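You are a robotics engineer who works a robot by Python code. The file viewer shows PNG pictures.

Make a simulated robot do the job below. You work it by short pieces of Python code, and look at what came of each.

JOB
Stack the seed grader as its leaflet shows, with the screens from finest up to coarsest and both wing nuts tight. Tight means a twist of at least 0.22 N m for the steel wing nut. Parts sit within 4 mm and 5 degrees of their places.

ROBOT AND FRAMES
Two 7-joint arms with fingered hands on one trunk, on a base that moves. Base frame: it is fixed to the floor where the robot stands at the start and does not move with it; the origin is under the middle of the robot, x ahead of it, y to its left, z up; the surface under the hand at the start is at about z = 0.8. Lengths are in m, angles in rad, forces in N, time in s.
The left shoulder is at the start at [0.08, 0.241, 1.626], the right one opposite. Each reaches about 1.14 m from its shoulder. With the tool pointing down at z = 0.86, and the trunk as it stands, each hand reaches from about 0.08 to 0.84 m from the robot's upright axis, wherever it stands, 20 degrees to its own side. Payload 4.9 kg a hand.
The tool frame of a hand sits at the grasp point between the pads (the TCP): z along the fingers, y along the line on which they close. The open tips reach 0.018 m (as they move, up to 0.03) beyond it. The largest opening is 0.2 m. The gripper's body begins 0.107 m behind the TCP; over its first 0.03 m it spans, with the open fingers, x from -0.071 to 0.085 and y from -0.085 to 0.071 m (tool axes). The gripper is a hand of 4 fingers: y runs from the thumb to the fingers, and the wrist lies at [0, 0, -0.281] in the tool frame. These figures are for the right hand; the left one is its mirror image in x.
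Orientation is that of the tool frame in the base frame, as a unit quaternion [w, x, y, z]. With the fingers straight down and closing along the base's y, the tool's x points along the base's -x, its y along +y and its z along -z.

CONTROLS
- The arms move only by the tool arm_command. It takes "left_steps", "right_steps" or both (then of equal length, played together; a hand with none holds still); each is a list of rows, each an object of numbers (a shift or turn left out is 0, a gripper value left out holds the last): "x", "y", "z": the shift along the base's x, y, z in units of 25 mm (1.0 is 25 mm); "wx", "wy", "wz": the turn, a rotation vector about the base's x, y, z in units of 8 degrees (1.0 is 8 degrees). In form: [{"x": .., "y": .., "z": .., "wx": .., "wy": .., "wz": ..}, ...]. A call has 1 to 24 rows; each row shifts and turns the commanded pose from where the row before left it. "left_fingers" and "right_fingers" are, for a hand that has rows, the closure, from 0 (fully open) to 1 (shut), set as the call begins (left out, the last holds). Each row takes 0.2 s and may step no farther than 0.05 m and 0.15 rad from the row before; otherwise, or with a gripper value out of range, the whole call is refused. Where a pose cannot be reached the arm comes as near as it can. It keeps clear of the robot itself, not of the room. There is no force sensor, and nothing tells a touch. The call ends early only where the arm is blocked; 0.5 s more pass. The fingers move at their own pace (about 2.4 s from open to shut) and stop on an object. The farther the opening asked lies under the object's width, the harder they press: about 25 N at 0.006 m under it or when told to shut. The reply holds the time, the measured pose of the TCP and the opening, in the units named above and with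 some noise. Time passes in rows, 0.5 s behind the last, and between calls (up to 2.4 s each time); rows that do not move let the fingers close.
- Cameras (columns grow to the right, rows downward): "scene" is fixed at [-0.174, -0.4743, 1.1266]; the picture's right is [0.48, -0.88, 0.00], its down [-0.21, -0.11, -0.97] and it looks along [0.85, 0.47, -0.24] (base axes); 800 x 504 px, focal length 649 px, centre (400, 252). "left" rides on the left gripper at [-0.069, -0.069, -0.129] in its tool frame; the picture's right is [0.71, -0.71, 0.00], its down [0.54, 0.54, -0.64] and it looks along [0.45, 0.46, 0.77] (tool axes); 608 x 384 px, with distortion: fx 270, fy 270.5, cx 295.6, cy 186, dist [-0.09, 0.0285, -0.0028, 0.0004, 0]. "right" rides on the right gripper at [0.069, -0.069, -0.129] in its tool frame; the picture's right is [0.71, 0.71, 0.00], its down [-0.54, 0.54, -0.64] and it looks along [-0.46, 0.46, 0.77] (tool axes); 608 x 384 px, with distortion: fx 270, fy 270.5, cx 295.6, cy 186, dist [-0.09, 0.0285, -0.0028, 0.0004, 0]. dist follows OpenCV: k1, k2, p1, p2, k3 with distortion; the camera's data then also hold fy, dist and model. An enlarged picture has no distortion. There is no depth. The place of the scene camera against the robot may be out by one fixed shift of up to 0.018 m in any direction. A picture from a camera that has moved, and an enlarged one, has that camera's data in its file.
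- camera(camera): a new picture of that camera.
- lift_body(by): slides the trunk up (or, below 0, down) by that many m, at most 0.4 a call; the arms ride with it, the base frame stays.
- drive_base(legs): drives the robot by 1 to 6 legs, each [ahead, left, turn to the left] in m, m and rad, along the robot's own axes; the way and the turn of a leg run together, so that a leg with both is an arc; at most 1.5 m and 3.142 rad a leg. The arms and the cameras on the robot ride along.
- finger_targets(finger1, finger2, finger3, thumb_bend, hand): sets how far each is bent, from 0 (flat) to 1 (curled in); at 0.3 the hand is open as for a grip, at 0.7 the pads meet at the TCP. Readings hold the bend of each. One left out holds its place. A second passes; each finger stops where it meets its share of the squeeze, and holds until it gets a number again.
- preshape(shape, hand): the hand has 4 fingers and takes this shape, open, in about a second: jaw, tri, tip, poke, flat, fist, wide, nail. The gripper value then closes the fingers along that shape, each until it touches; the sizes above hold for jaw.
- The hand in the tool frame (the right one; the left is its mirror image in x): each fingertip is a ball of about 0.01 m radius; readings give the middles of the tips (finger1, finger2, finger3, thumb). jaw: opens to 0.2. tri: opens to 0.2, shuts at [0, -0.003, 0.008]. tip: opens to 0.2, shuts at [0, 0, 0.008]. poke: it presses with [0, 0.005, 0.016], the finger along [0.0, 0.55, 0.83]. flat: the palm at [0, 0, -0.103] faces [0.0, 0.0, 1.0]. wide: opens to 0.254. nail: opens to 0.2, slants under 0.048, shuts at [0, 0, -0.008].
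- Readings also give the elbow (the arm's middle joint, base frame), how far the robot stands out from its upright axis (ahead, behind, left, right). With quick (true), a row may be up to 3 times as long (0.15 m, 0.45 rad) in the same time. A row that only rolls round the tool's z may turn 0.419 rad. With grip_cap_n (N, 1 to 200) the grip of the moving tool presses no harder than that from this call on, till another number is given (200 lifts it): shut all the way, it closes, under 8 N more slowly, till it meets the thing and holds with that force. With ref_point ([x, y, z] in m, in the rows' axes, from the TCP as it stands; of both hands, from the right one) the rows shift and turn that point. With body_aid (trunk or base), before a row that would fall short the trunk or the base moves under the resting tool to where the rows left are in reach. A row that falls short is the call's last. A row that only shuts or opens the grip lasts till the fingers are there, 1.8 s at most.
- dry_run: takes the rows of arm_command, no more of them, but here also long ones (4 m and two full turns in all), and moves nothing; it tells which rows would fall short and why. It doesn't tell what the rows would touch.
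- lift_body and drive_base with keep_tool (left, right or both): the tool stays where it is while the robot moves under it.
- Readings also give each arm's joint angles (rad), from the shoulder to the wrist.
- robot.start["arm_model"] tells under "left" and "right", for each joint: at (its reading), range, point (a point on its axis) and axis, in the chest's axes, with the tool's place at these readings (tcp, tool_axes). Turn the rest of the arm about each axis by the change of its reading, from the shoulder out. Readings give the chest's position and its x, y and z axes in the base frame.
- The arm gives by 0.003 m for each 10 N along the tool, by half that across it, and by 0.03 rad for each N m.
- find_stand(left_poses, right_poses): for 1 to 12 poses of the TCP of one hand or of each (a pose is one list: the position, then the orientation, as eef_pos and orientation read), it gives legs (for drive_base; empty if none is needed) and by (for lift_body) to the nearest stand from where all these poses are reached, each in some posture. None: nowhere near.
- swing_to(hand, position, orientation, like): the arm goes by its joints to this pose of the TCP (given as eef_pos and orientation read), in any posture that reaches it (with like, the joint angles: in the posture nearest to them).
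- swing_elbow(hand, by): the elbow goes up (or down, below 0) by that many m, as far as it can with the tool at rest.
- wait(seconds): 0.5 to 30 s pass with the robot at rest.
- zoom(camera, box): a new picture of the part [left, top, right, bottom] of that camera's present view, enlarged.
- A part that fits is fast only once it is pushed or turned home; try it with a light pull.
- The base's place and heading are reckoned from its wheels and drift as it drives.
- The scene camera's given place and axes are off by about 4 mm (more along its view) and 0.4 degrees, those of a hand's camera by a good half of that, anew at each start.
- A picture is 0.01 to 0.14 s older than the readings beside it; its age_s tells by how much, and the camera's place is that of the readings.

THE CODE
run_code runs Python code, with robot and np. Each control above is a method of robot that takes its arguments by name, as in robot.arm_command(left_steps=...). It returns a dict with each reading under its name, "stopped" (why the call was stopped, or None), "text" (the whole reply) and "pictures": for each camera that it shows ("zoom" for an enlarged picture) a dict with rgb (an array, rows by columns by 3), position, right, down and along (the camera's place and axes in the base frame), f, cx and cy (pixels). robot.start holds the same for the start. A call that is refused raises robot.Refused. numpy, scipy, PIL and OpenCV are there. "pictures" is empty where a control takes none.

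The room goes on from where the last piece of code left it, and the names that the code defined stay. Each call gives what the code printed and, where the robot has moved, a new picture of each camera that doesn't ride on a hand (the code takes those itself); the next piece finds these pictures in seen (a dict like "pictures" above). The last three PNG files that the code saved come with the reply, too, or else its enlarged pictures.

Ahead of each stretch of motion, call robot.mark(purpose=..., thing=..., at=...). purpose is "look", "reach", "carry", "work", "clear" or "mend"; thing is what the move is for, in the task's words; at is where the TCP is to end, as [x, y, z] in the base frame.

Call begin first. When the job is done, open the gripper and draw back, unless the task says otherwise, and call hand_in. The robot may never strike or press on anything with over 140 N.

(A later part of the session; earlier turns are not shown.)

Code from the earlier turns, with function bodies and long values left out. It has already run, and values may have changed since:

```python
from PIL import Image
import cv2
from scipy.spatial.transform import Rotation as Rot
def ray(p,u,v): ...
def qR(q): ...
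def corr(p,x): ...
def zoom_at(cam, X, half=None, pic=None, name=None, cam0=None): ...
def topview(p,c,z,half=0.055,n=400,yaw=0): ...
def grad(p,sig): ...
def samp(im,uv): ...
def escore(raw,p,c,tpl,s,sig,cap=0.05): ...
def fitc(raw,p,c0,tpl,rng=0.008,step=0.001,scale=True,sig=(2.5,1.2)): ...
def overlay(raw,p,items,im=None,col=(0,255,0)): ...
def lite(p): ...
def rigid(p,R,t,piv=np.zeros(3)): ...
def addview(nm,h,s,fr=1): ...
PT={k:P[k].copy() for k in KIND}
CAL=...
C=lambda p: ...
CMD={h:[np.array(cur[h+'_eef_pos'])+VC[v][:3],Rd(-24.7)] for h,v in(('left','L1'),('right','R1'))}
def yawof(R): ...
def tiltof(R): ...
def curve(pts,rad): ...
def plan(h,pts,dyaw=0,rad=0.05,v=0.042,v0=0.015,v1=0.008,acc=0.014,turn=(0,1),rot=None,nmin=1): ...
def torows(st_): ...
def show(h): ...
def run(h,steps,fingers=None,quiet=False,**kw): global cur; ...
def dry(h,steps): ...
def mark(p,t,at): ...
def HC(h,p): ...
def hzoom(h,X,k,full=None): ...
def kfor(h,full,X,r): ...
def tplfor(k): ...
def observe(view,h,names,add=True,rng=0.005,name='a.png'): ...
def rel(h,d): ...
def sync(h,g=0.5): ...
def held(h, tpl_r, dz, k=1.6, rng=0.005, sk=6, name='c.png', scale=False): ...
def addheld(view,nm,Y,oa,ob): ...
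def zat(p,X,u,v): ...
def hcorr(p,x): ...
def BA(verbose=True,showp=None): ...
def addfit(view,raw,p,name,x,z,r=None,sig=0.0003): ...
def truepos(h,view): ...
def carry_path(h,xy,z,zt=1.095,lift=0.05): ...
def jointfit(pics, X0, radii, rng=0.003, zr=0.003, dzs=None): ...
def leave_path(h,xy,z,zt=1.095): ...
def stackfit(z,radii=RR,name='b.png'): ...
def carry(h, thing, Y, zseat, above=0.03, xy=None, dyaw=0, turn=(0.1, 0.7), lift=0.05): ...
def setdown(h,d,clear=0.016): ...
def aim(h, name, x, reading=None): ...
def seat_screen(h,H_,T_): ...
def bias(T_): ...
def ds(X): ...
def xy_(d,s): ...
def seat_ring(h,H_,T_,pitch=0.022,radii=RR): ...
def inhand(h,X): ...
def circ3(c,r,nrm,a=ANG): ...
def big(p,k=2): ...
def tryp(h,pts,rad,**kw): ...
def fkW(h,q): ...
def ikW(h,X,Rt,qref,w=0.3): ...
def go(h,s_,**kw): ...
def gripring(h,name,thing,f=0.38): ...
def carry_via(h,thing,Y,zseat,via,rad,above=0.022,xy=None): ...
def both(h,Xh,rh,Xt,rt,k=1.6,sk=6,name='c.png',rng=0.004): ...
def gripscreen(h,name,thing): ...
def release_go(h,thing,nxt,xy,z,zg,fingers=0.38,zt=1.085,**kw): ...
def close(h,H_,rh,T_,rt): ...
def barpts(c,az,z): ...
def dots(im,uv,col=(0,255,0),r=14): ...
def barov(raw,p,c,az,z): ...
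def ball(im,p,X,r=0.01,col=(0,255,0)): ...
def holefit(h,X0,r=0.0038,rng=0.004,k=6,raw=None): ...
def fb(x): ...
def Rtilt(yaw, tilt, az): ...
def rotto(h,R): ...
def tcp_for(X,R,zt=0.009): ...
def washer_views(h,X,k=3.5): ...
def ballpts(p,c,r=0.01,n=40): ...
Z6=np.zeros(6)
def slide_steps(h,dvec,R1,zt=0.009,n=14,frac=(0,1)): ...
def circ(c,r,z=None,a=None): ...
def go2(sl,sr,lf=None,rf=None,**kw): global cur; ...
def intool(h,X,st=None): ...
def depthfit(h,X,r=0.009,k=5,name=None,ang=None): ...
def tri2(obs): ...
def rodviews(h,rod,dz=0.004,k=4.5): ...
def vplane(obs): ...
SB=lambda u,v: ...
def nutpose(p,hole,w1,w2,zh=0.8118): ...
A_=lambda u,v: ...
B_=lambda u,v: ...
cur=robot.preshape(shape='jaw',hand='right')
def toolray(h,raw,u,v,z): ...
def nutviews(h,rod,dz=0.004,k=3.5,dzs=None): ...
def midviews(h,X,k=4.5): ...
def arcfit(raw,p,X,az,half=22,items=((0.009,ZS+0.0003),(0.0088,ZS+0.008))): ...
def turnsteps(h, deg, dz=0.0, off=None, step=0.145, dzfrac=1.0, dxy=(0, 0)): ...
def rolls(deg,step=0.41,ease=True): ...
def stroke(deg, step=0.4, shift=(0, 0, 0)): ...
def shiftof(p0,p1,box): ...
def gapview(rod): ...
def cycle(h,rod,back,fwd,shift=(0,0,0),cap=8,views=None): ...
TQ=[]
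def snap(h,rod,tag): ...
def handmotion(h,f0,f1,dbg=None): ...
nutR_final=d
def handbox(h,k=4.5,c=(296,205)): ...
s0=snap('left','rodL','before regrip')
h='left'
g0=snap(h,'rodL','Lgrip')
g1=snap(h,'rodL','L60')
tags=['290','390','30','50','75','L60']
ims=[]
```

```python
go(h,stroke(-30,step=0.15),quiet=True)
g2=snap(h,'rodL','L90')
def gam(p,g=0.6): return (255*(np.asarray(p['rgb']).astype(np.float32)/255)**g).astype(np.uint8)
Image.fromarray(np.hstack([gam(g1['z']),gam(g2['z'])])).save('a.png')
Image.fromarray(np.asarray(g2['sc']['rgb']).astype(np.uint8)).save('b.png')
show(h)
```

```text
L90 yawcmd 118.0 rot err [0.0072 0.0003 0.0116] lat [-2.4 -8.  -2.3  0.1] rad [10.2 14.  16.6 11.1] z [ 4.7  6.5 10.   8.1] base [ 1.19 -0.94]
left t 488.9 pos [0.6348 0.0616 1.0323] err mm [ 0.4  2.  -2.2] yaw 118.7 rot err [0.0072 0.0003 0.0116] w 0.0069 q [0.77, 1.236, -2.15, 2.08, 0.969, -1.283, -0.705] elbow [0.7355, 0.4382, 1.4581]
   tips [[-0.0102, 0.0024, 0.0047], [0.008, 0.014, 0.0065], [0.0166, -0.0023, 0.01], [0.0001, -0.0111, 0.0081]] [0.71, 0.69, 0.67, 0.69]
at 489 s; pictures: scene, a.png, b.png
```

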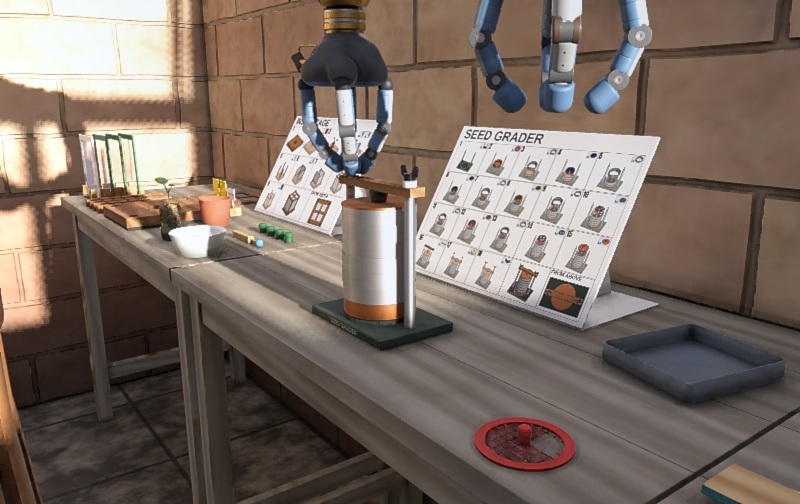

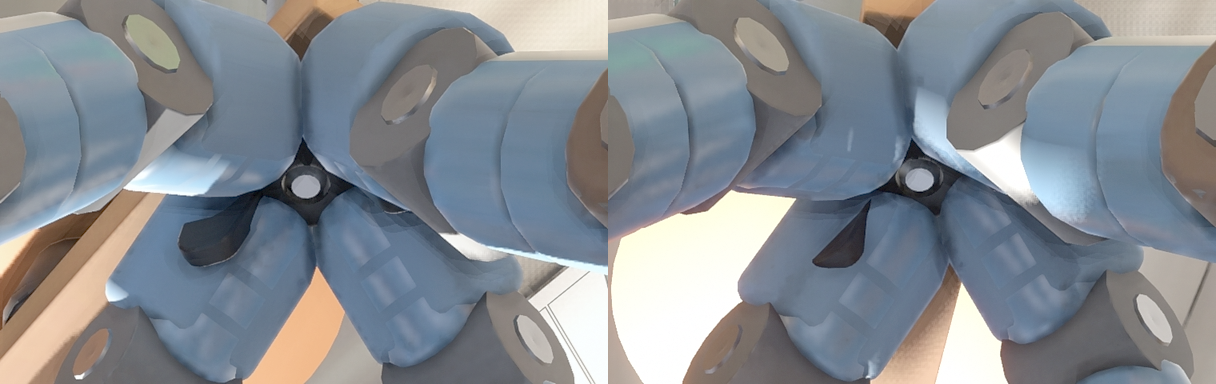

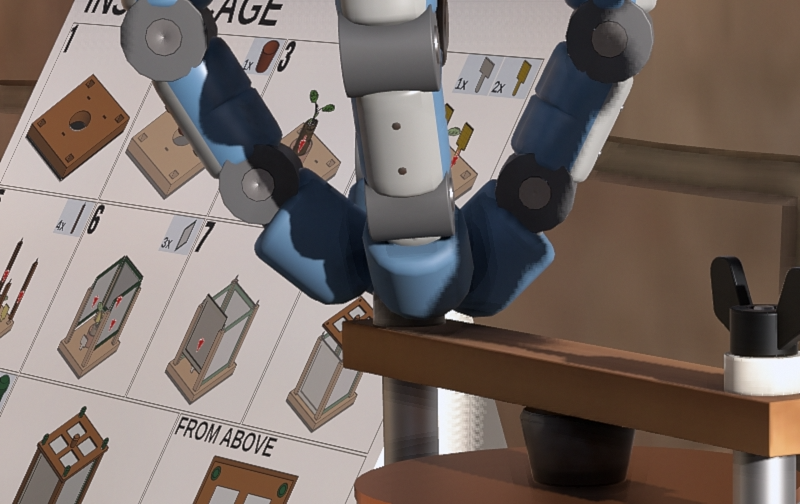

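```python
mark('clear','left wing nut',[0.6344,0.0596,1.0345])
run(h,[Z6],fingers=0.76,grip_cap_n=200)
g3=snap(h,'rodL','Lopen90')
x=handmotion(h,g2['full'],g3['full'],dbg='c.png')
Image.fromarray(np.hstack([gam(g2['z']),gam(g3['z'])])).save('a.png')
Image.fromarray(np.asarray(g3['sc']['rgb']).astype(np.uint8)).save('b.png')
```

```text
left t 490.2 pos [0.6341 0.0602 1.0339] err mm [-0.3  0.6 -0.6] yaw 118.2 rot err [0.0027 0.0007 0.0026] w 0.0492 q [0.766, 1.237, -2.147, 2.082, 0.972, -1.281, -0.714] elbow [0.7376, 0.4371, 1.455]
   tips [[-0.0345, 0.0, 0.0079], [-0.0002, 0.0352, 0.0073], [0.0346, -0.0002, 0.009], [-0.0004, -0.0341, 0.0087]] [0.6, 0.6, 0.6, 0.6]
Lopen90 yawcmd 118.0 rot err [0.0027 0.0007 0.0026] lat [ 0.   0.2 -0.2 -0.4] rad [34.5 35.2 34.6 34.1] z [7.9 7.3 9.  8.7] base [ 1.21 -0.96]
shift mm [ 1.02 -1.93  0.69] turn mrad [-3.18  0.97 -9.12] +-0.11 inliers 126/165 => 0.30 N m
at 490 s; pictures: scene, c.png, a.png, b.png
```

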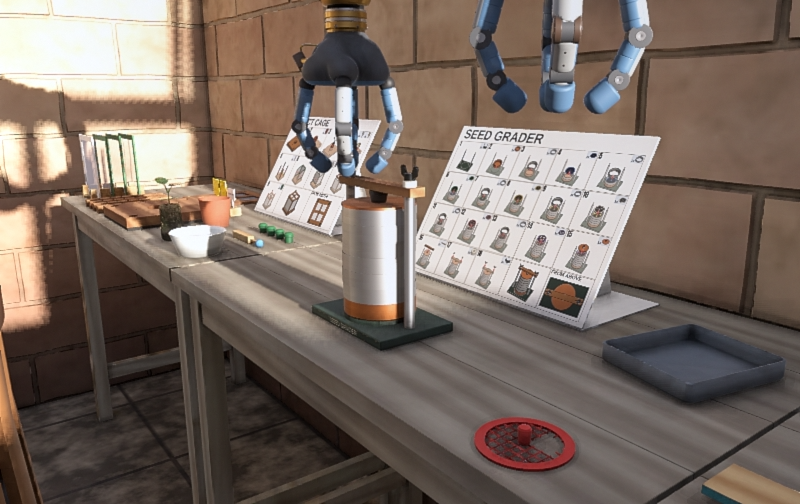

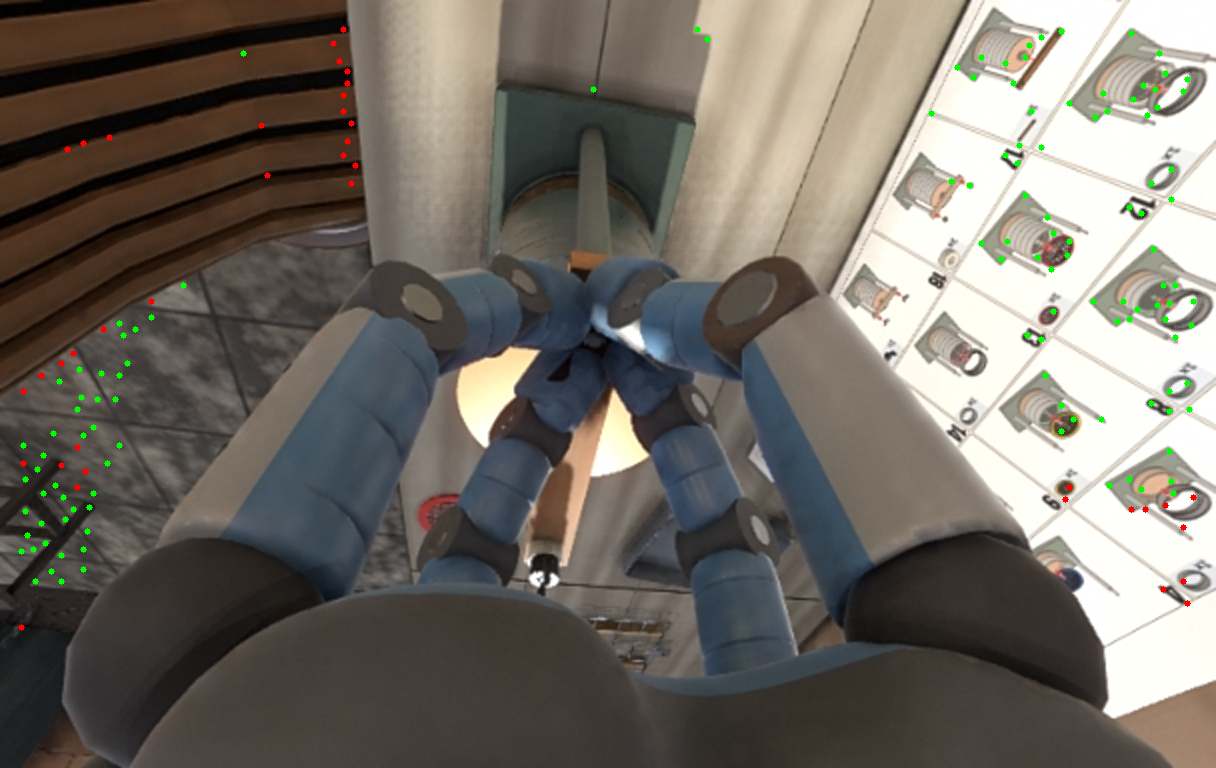

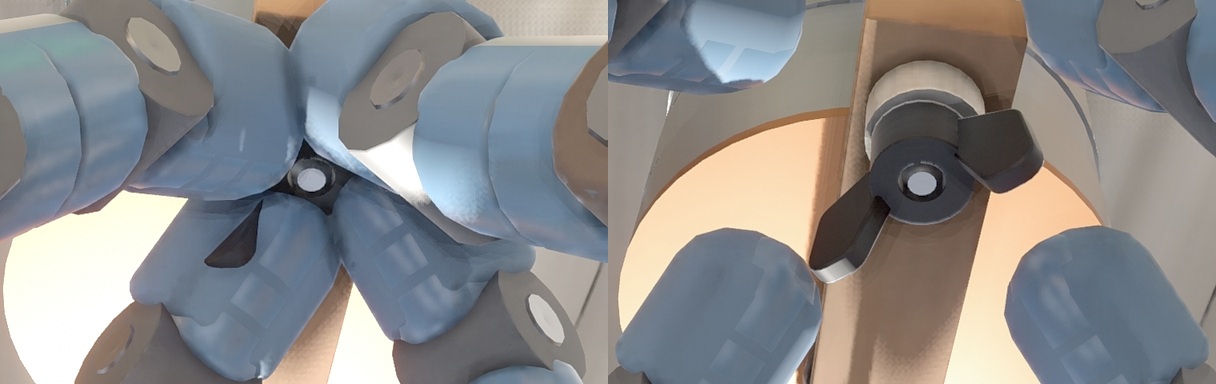

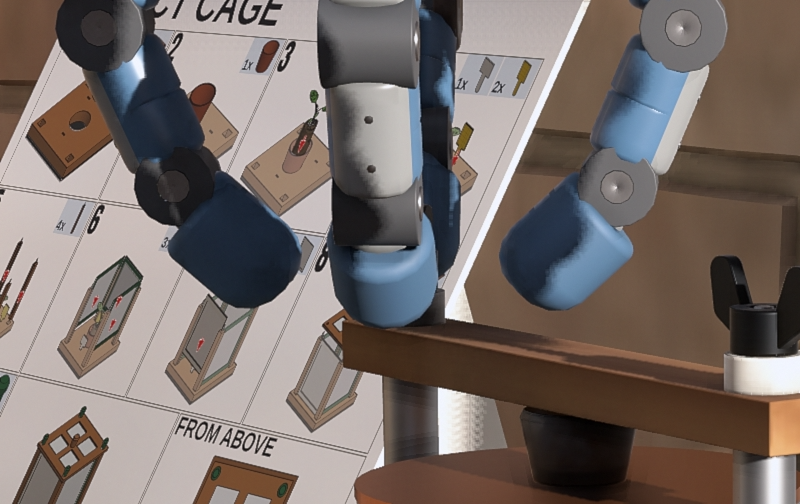

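```python
def onplane(p,u,v,z):
    o,dr=ray(p,u,v);return o+dr*(z-o[2])/dr[2]
zz=g3['z']
imz=cv2.resize(gam(zz,0.7),None,fx=2,fy=2,interpolation=cv2.INTER_CUBIC)
Image.fromarray(imz).save('a.png')
for nm,p,c,a,b in (('before',s0['z'],(296,175),(188,212),(405,212)),('now',zz,(314,182),(228,268),(413,175))):
    C=onplane(p,*c,1.0267)
    for zt in (1.040,1.044):
        A=onplane(p,*a,zt);B=onplane(p,*b,zt)
        print(nm,'rod',np.round(C,4),'mid',np.round((A+B)/2,4),'len',np.round(np.linalg.norm(A-B),4),'az %.1f'%np.degrees(np.arctan2(*(B-A)[1::-1])))
for dg in (-55,-115,125):
    print(dg,robot.dry_run(left_steps=torows(stroke(dg)))['text'][:400])
print(cur["left joints allow a turn about the tool's z of"])
```

```text
before rod [0.633  0.0573 1.0267] mid [0.6297 0.0585 1.04  ] len 0.0284 az 72.8
before rod [0.633  0.0573 1.0267] mid [0.6269 0.0594 1.044 ] len 0.0276 az 72.8
now rod [0.6348 0.0585 1.0267] mid [0.6361 0.0613 1.04  ] len 0.0283 az 15.7
now rod [0.6348 0.0585 1.0267] mid [0.637  0.0642 1.044 ] len 0.0274 az 15.7
-55 every row is in reach
left fingertips at the last pose, as now bent (base frame): [[0.65, 0.09, 1.026], [0.603, 0.075, 1.026], [0.619, 0.029, 1.025], [0.665, 0.044, 1.026]]
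-115 every row is in reach
left fingertips at the last pose, as now bent (base frame): [[0.669, 0.061, 1.026], [0.633, 0.094, 1.026], [0.601, 0.058, 1.025], [0.636, 0.025, 1.026]]
125 every row is in reach
left fingertips at the last pose, as now bent (base frame): [[0.619, 0.029, 1.026], [0.666, 0.043, 1.026], [0.65, 0.09, 1.025], [0.604, 0.075, 1.026]]
[2.618, -4.712]
at 490 s; pictures: scene, a.png
```

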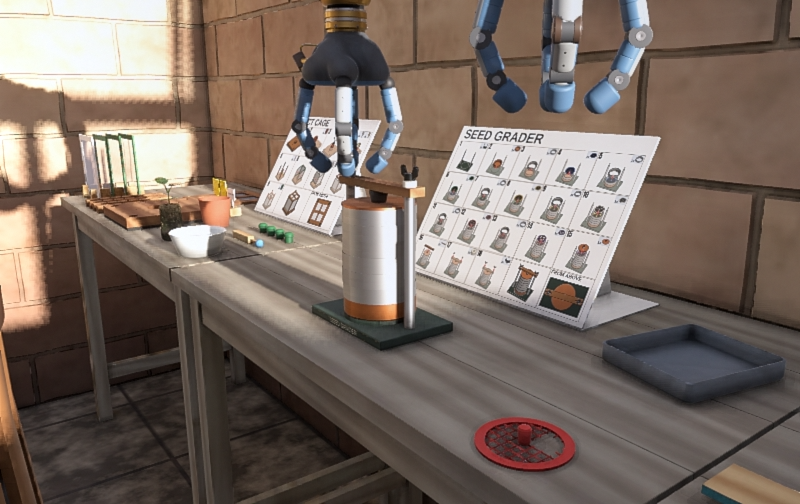

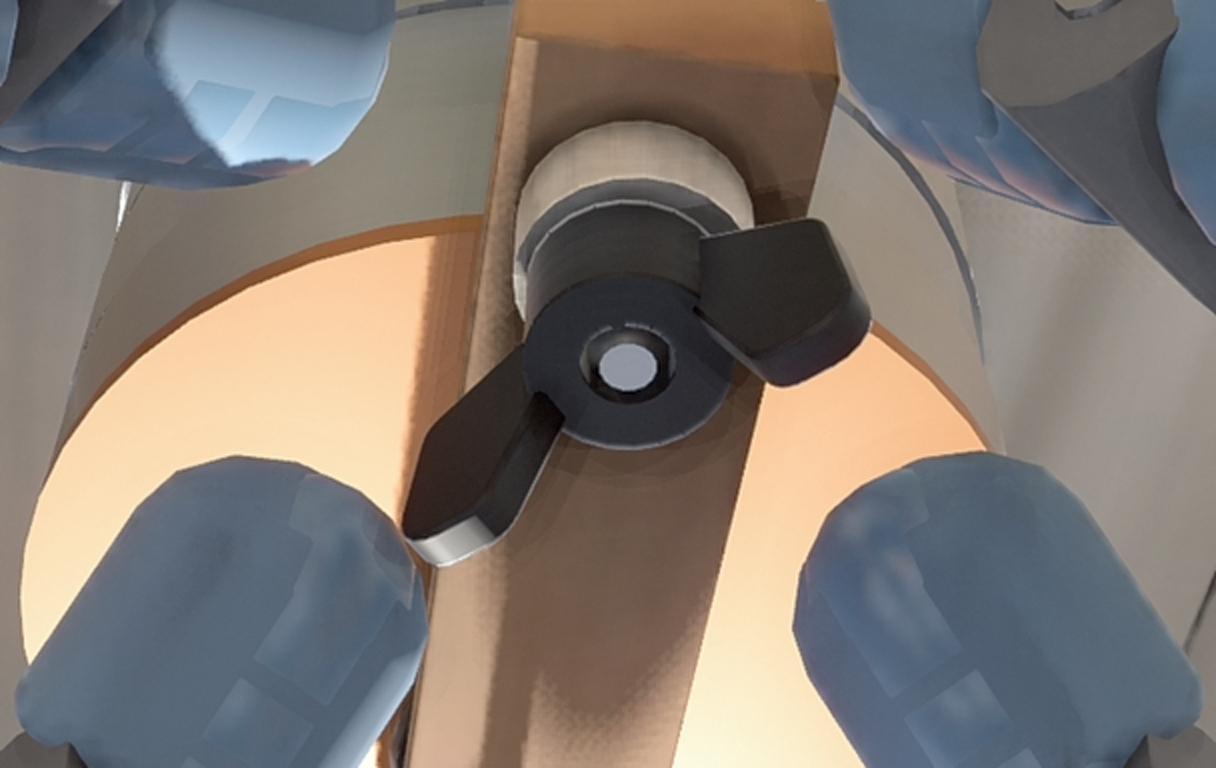

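```python
PT['rodL']=np.array([0.6363,0.0576,1.0267])
mark('reach','left wing nut',[0.6363,0.0579,1.0345])
go(h,stroke(-59,step=0.38,shift=(0.0019,-0.0017,0)),quiet=True)
g4=snap(h,'rodL','Lnext')
show(h)
Image.fromarray(gam(g4['z'],0.7)).save('a.png')
```

```text
Traceback (most recent call last):
  File "code201", line 4, in <module>
    g4=snap(h,'rodL','Lnext')
  File "code169", line 11, in snap
    d=dict(tag=tag,full=full,z=z,st=dict(cur),R=CMD[h][1].copy(),P=CMD[h][0].copy(),sc=zoom_at('scene',PT[rod],half=6),base=zoom_at('scene',np.r_[xy_(0.49,0.148)[:2],0.808],half=6))
                                                                                       ~~~~~~~^^^^^^^^^^^^^^^^^^^^^^^^
  File "code13", line 5, in zoom_at
    if cam=='scene': uv=proj(C(S0),X)[0]
                             ~^^^^
TypeError: 'numpy.ndarray' object is not callable
at 491 s; pictures: scene, 1177_zoom.png
```

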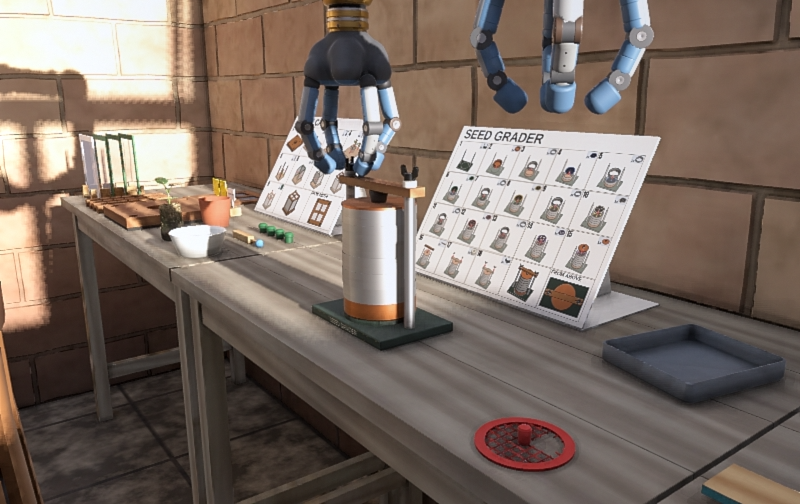

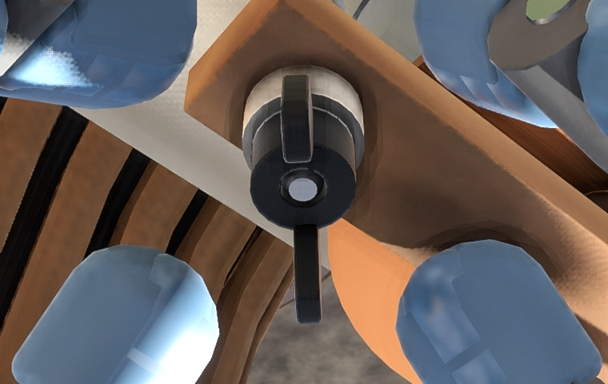

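```python
import linecache,re
hits=[]
for k in list(linecache.cache.keys()):
    if str(k).startswith('code'):
        L=linecache.getlines(k)
        for i,l in enumerate(L):
            if re.match(r'\s*def (C|A|B|HC)\(|C\s*=\s*lambda',l): hits.append((k,i));print(k,i);print(''.join(L[i:i+8]));print('---')
```

```text
code9 20
---
code18 76
---
code20 1
---
at 491 s; pictures: none, as the robot has not moved
```

```python
C=lambda p:corr(lite(p),CAL['S'])
g4=snap(h,'rodL','Lnext')
run(h,[Z6],fingers=1.0,grip_cap_n=15)
tp=np.array(cur['left_fingertips'])
assert tp[:,2].mean()>0.0062 and np.linalg.norm(tp[:,:2],axis=1).mean()>0.0115, tp
mark('work','left wing nut',[0.6363,0.0579,1.0345])
go(h,stroke(-30,step=0.15),quiet=True)
g5=snap(h,'rodL','Lb30')
show(h)
Image.fromarray(np.hstack([gam(g4['z']),gam(g5['z'])])).save('a.png')
Image.fromarray(np.asarray(g5['sc']['rgb']).astype(np.uint8)).save('b.png')
```

```text
Lnext yawcmd 59.0 rot err [ 0.002  -0.0035 -0.0058] lat [ 0.  -0.1 -0.2 -0.4] rad [34.5 34.  34.6 34.1] z [7.9 8.2 9.  8.7] base [ 1.2  -0.98]
left t 493.3 pos [0.6364 0.0577 1.034 ] err mm [ 0.1 -0.2 -0.5] yaw 59.0 rot err [ 0.002  -0.0035 -0.0004] w 0.0098 q [0.616, 1.433, -2.274, 2.08, 1.045, -1.059, -1.595] elbow [0.774, 0.3823, 1.5361]
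   tips [[-0.0138, 0.0003, 0.009], [0.0003, 0.0166, 0.0087], [0.0151, -0.0004, 0.0089], [-0.0004, -0.0138, 0.0075]] [0.68, 0.68, 0.68, 0.68]
Lb30 yawcmd 29.0 rot err [-0.0005  0.0019  0.0076] lat [-5.9 -2.8 -4.  -0.2] rad [13.7 13.7 13.6 12.8] z [7.9 6.4 8.1 8.1] base [ 1.15 -1.  ]
left t 494.6 pos [0.6361 0.0587 1.0329] err mm [-0.2  0.8 -1.6] yaw 29.4 rot err [-0.0005  0.0019  0.0076] w 0.0087 q [0.543, 1.517, -2.342, 2.079, 1.072, -0.948, -2.046] elbow [0.7804, 0.3521, 1.5732]
   tips [[-0.0137, 0.0059, 0.0079], [0.0028, 0.0137, 0.0064], [0.0136, -0.004, 0.0081], [-0.0002, -0.0128, 0.0081]] [0.69, 0.69, 0.68, 0.68]
at 495 s; pictures: scene, a.png, b.png
```

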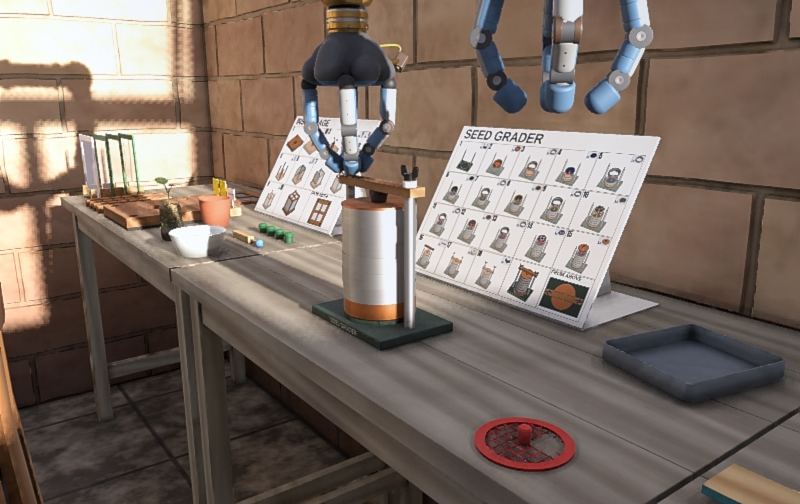

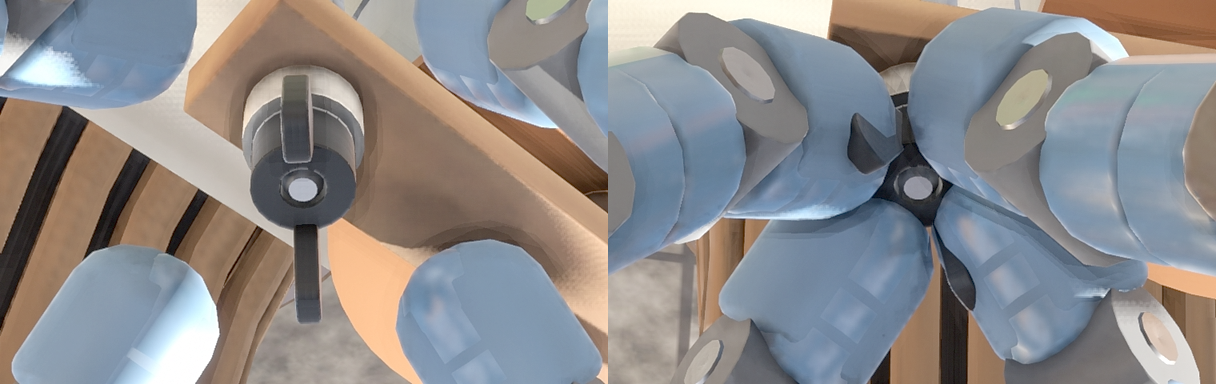

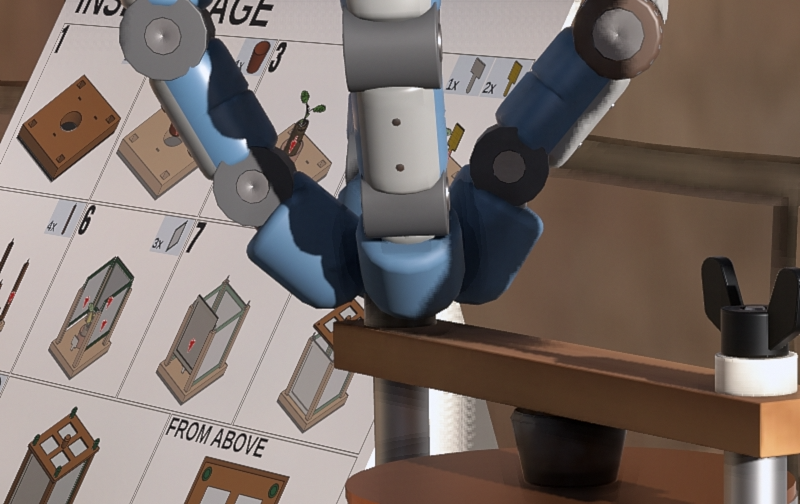

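```python
go(h,stroke(-22,step=0.15),quiet=True)
g6=snap(h,'rodL','Lb52')
show(h)
Image.fromarray(np.hstack([gam(g5['z']),gam(g6['z'])])).save('a.png')
Image.fromarray(np.asarray(g6['sc']['rgb']).astype(np.uint8)).save('b.png')
```

```text
Lb52 yawcmd 7.0 rot err [ 0.0002 -0.004   0.0139] lat [-6.1 -2.8 -4.1 -0.2] rad [11.6 13.7 12.1 12.8] z [7.3 6.4 7.7 8.1] base [ 1.17 -1.01]
left t 496.0 pos [0.6357 0.0582 1.0327] err mm [-0.6  0.3 -1.8] yaw 7.8 rot err [ 0.0002 -0.004   0.0139] w 0.0087 q [0.513, 1.538, -2.368, 2.075, 1.072, -0.916, -2.395] elbow [0.7824, 0.3398, 1.585]
   tips [[-0.0116, 0.0061, 0.0073], [0.0028, 0.0137, 0.0064], [0.0121, -0.0041, 0.0077], [-0.0002, -0.0128, 0.0081]] [0.69, 0.69, 0.69, 0.68]
at 496 s; pictures: scene, a.png, b.png
```

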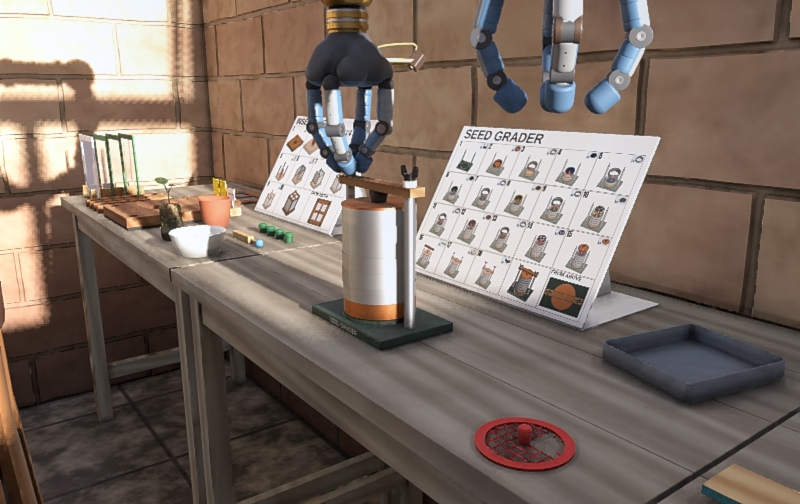

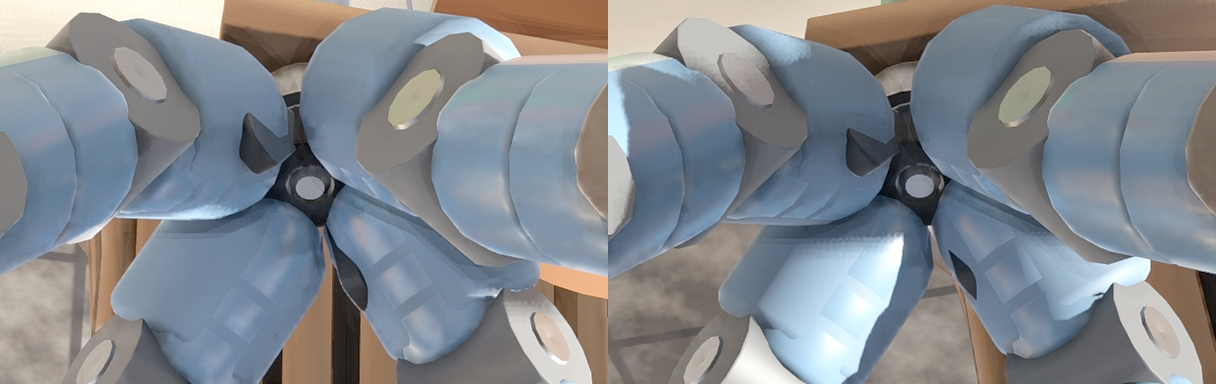

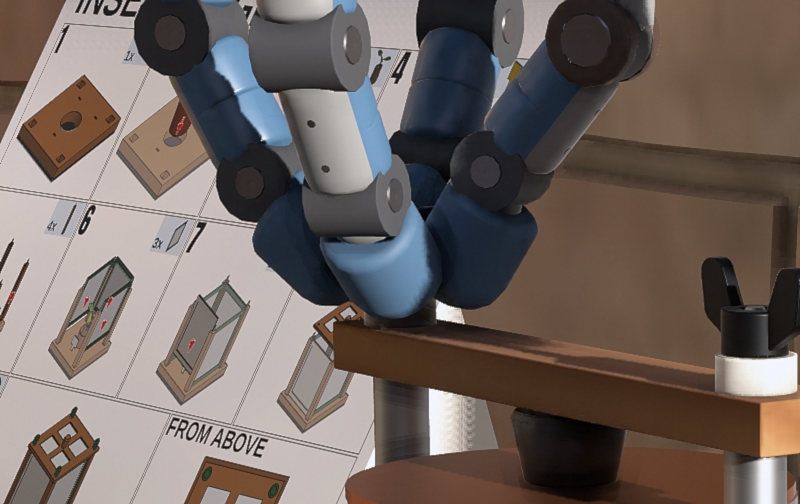

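```python
mark('clear','left wing nut',[0.6363,0.0579,1.0345])
run(h,[Z6],fingers=0.76,grip_cap_n=200)
g7=snap(h,'rodL','Lbopen')
xm=handmotion(h,g6['full'],g7['full'],dbg='c.png')
Image.fromarray(gam(g7['z'],0.7)).save('a.png')
Image.fromarray(np.asarray(g7['sc']['rgb']).astype(np.uint8)).save('b.png')
```

```text
left t 497.7 pos [0.6349 0.0563 1.0341] err mm [-1.4 -1.6 -0.4] yaw 7.0 rot err [ 0.0022 -0.0039 -0.0001] w 0.0487 q [0.511, 1.543, -2.37, 2.077, 1.075, -0.915, -2.407] elbow [0.7825, 0.3399, 1.5858]
   tips [[-0.0337, 0.0002, 0.008], [0.001, 0.0341, 0.0078], [0.035, 0.0002, 0.0082], [0.0005, -0.0328, 0.0075]] [0.6, 0.6, 0.6, 0.6]
Lbopen yawcmd 7.0 rot err [ 0.0022 -0.0039 -0.0001] lat [-0.2 -1.   0.2  0.5] rad [33.7 34.1 35.  32.8] z [8.  7.8 8.2 7.5] base [ 1.15 -0.98]
shift mm [-1.15  0.01  0.5 ] turn mrad [  1.19   0.73 -13.56] +-0.09 inliers 73/93 => 0.45 N m
at 498 s; pictures: scene, c.png, a.png, b.png
```

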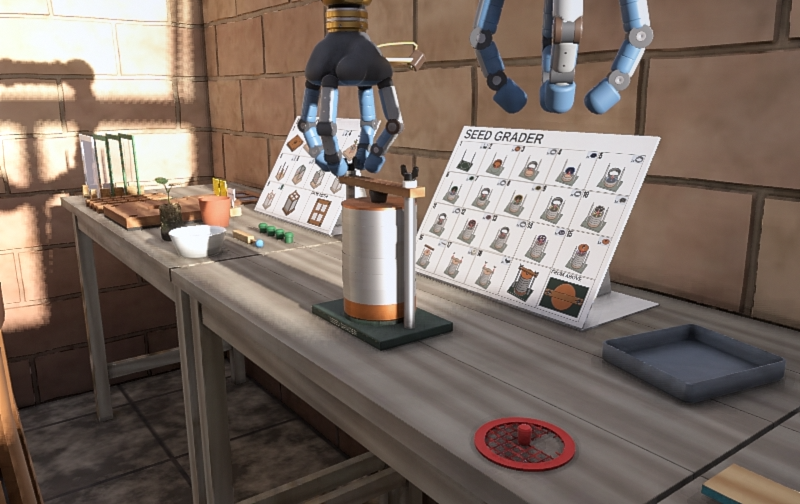

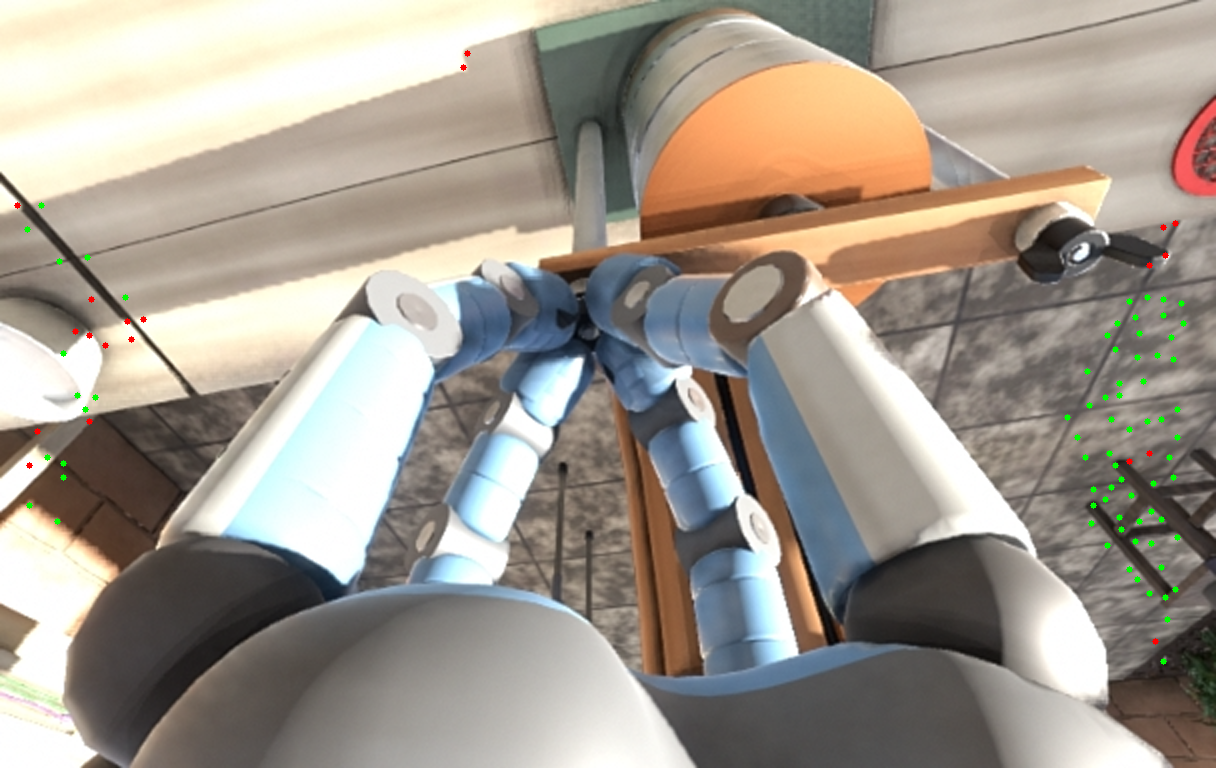

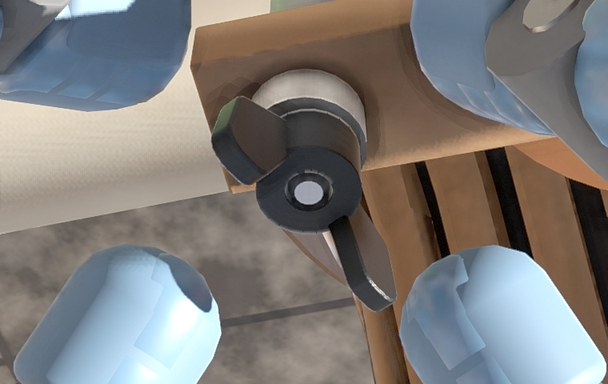

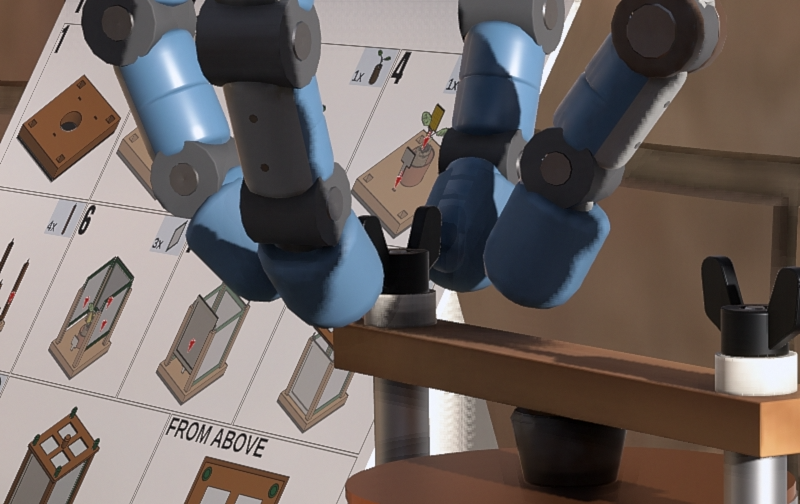

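```python
P0=CMD[h][0].copy()
END=np.r_[xy_(0.53,0.50)[:2],1.13]
st_=plan(h,[np.r_[P0[:2],1.115],END])
print(len(st_),np.round(np.cumsum(np.array(st_)[:,:3],0)+P0,3))
print(robot.dry_run(left_steps=torows(st_))['text'])
```

```text
8 [[0.636 0.058 1.055]
 [0.637 0.061 1.087]
 [0.645 0.086 1.115]
 [0.656 0.124 1.121]
 [0.667 0.161 1.124]
 [0.678 0.197 1.127]
 [0.686 0.222 1.129]
 [0.69  0.235 1.13 ]]
every row is in reach
left fingertips at the last pose, as now bent (base frame): [[0.723, 0.239, 1.121], [0.686, 0.269, 1.121], [0.655, 0.231, 1.121], [0.694, 0.202, 1.121]]
at 498 s; pictures: scene
```

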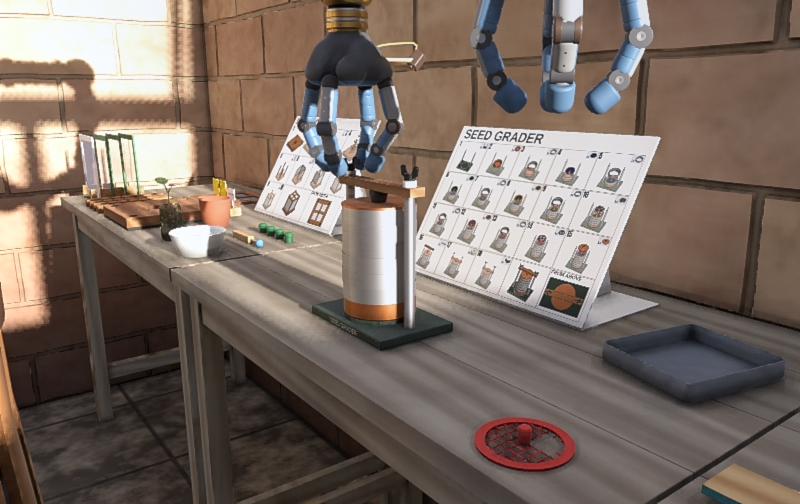

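```python
mark('clear','left wing nut',[float(v) for v in END])
go(h,st_,fingers=0.72)
ctr=(PT['rodL']+PT['rodR'])/2
f1=zoom_at('scene',np.r_[ctr[:2],0.925],half=2.6)
f2=zoom_at('scene',np.r_[ctr[:2],1.015],half=6)
fl=robot.camera(camera='left')['pictures']['left'];fr=robot.camera(camera='right')['pictures']['right']
u8=lambda p:np.asarray(p['rgb']).astype(np.uint8)
Image.fromarray(u8(f1)).save('a.png');Image.fromarray(u8(f2)).save('b.png')
Image.fromarray(np.hstack([u8(fl),u8(fr)])).save('c.png')
```

```text
left t 500.4 pos [0.6898 0.2343 1.1295] err mm [ 0.2 -0.9 -0.5] yaw 7.0 rot err [ 0.0022 -0.0039 -0.0001] w 0.0559 q [0.906, 1.85, -2.424, 2.316, 1.138, -0.77, -2.691] elbow [0.7393, 0.511, 1.7205]
   tips [[-0.0367, -0.0004, 0.008], [-0.0001, 0.0376, 0.0087], [0.0382, -0.0007, 0.0084], [0.0, -0.0373, 0.0077]] [0.59, 0.59, 0.59, 0.59]
at 500 s; pictures: scene, a.png, b.png, c.png
```

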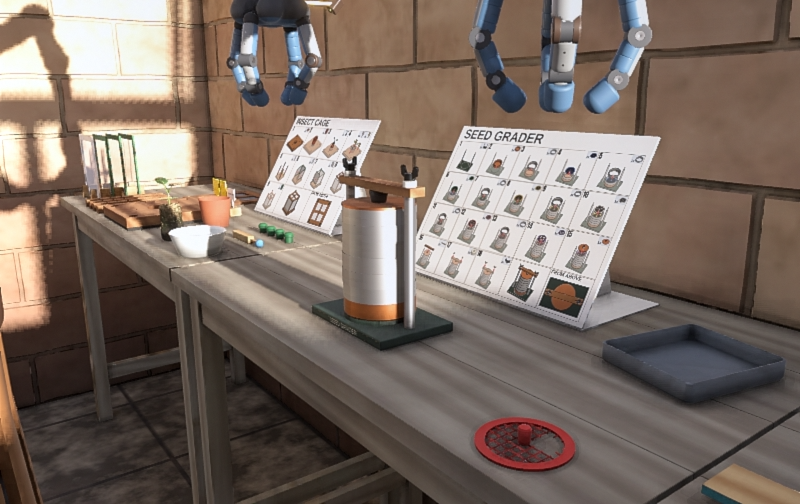

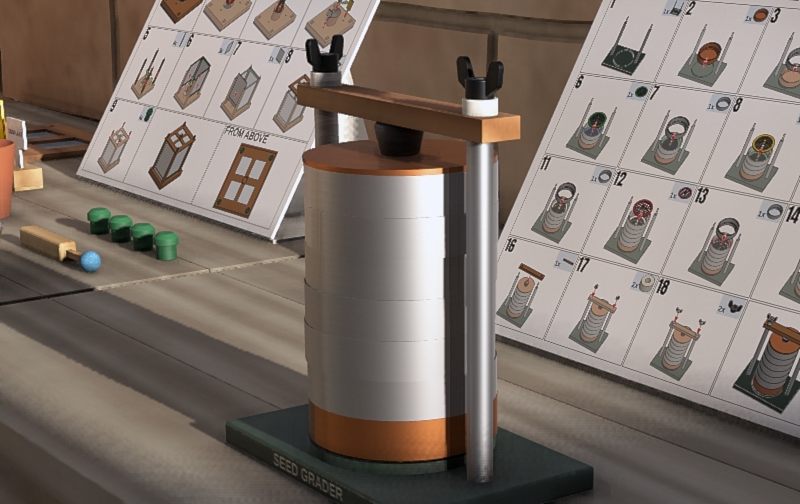

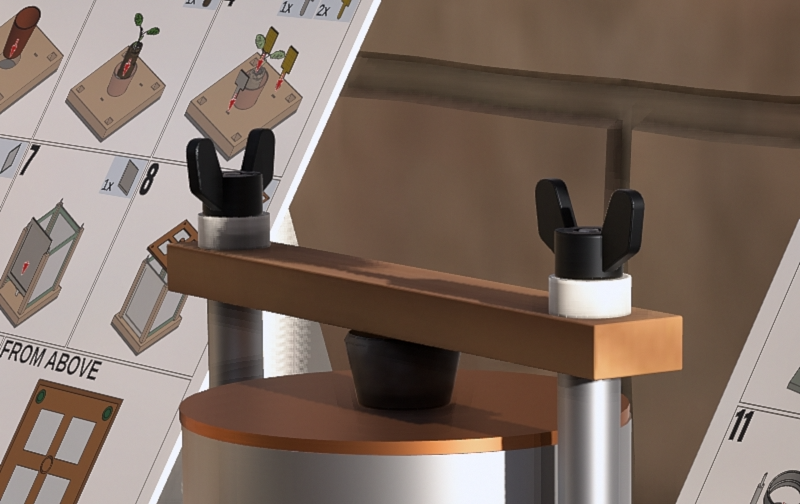

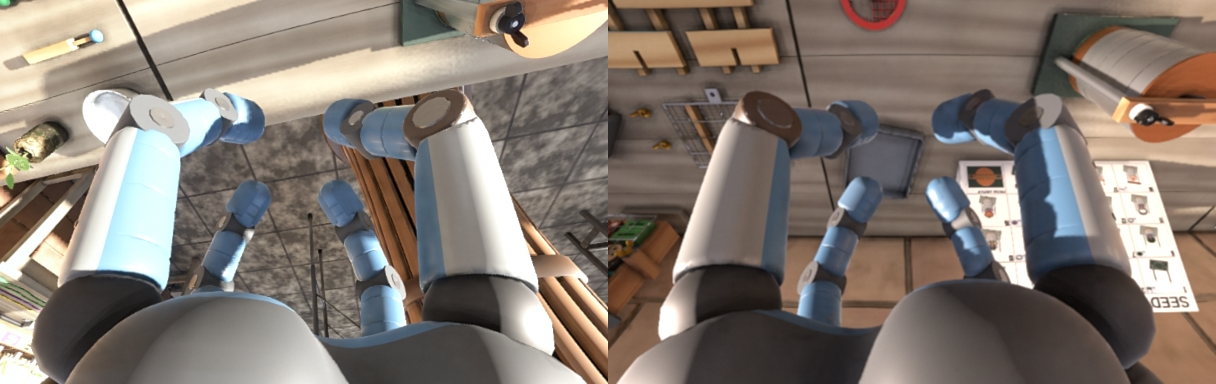

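```python
print(type(nutR_final), list(nutR_final.keys()) if isinstance(nutR_final,dict) else len(nutR_final))
ro=[d for d in TQ if d['tag']=='open75'][-1]
nowR=zoom_at('scene',PT['rodR'],half=6);nowL=zoom_at('scene',PT['rodL'],half=6)
refR=nutR_final if (isinstance(nutR_final,dict) and 'rgb' in nutR_final) else ro['sc']
cr=lambda p:cv2.resize(gam(p,0.7)[152:372,280:520],None,fx=1.6,fy=1.6,interpolation=cv2.INTER_CUBIC)
Image.fromarray(np.vstack([np.hstack([cr(refR),cr(nowR)]),np.hstack([cr(g7['sc']),cr(nowL)])])).save('a.png')
l1=robot.zoom(camera='scene',box=[405,115,675,335])['pictures']['zoom'];Image.fromarray(u8(l1)).save('b.png')
l2=robot.zoom(camera='scene',box=[470,240,610,328])['pictures']['zoom'];Image.fromarray(u8(l2)).save('c.png')
```

```text
<class 'dict'> ['tag', 'full', 'z', 'st', 'R', 'P', 'sc', 'base']
at 500 s; pictures: a.png, b.png, c.png
```

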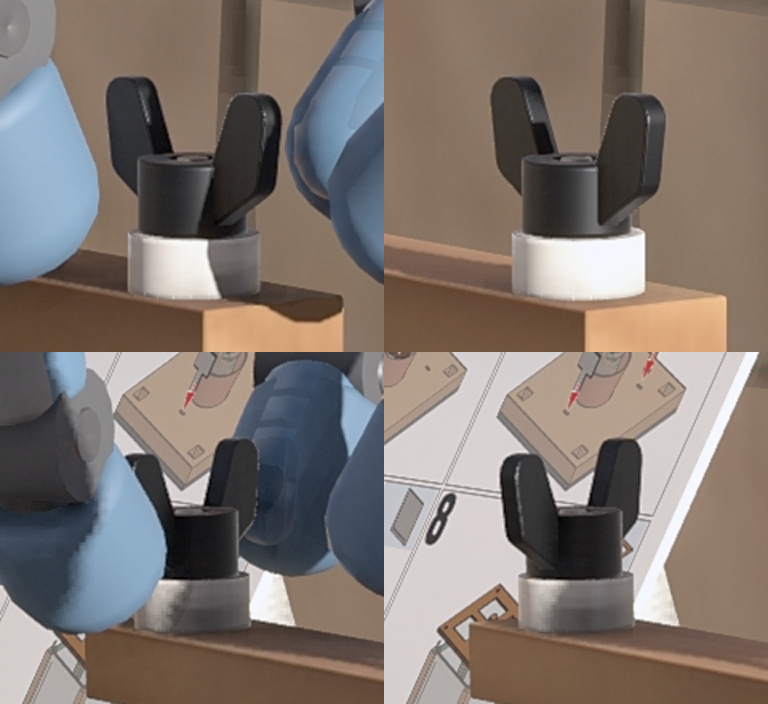

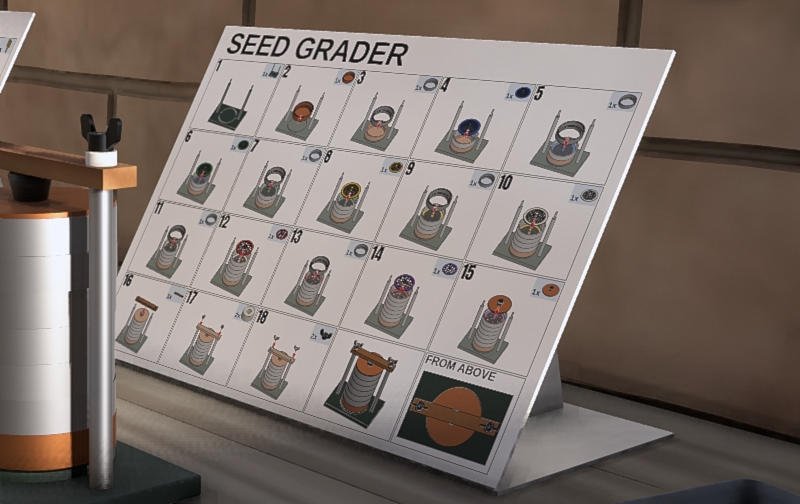

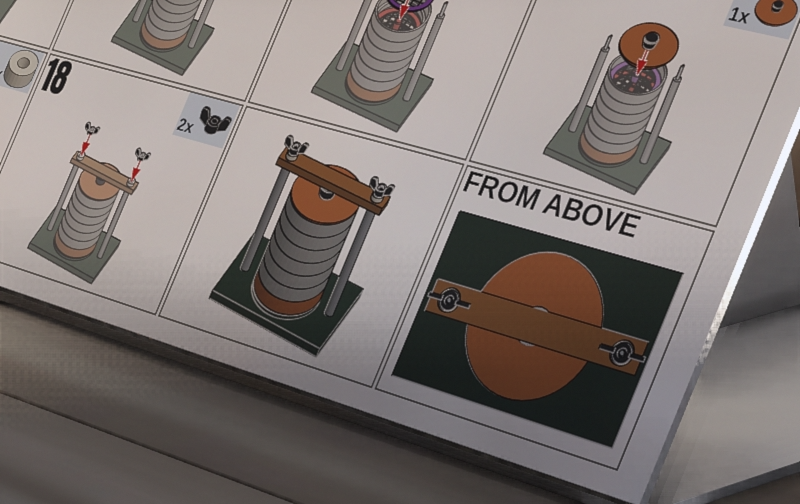

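Request:
hand_in()

```text
Handed in.
```

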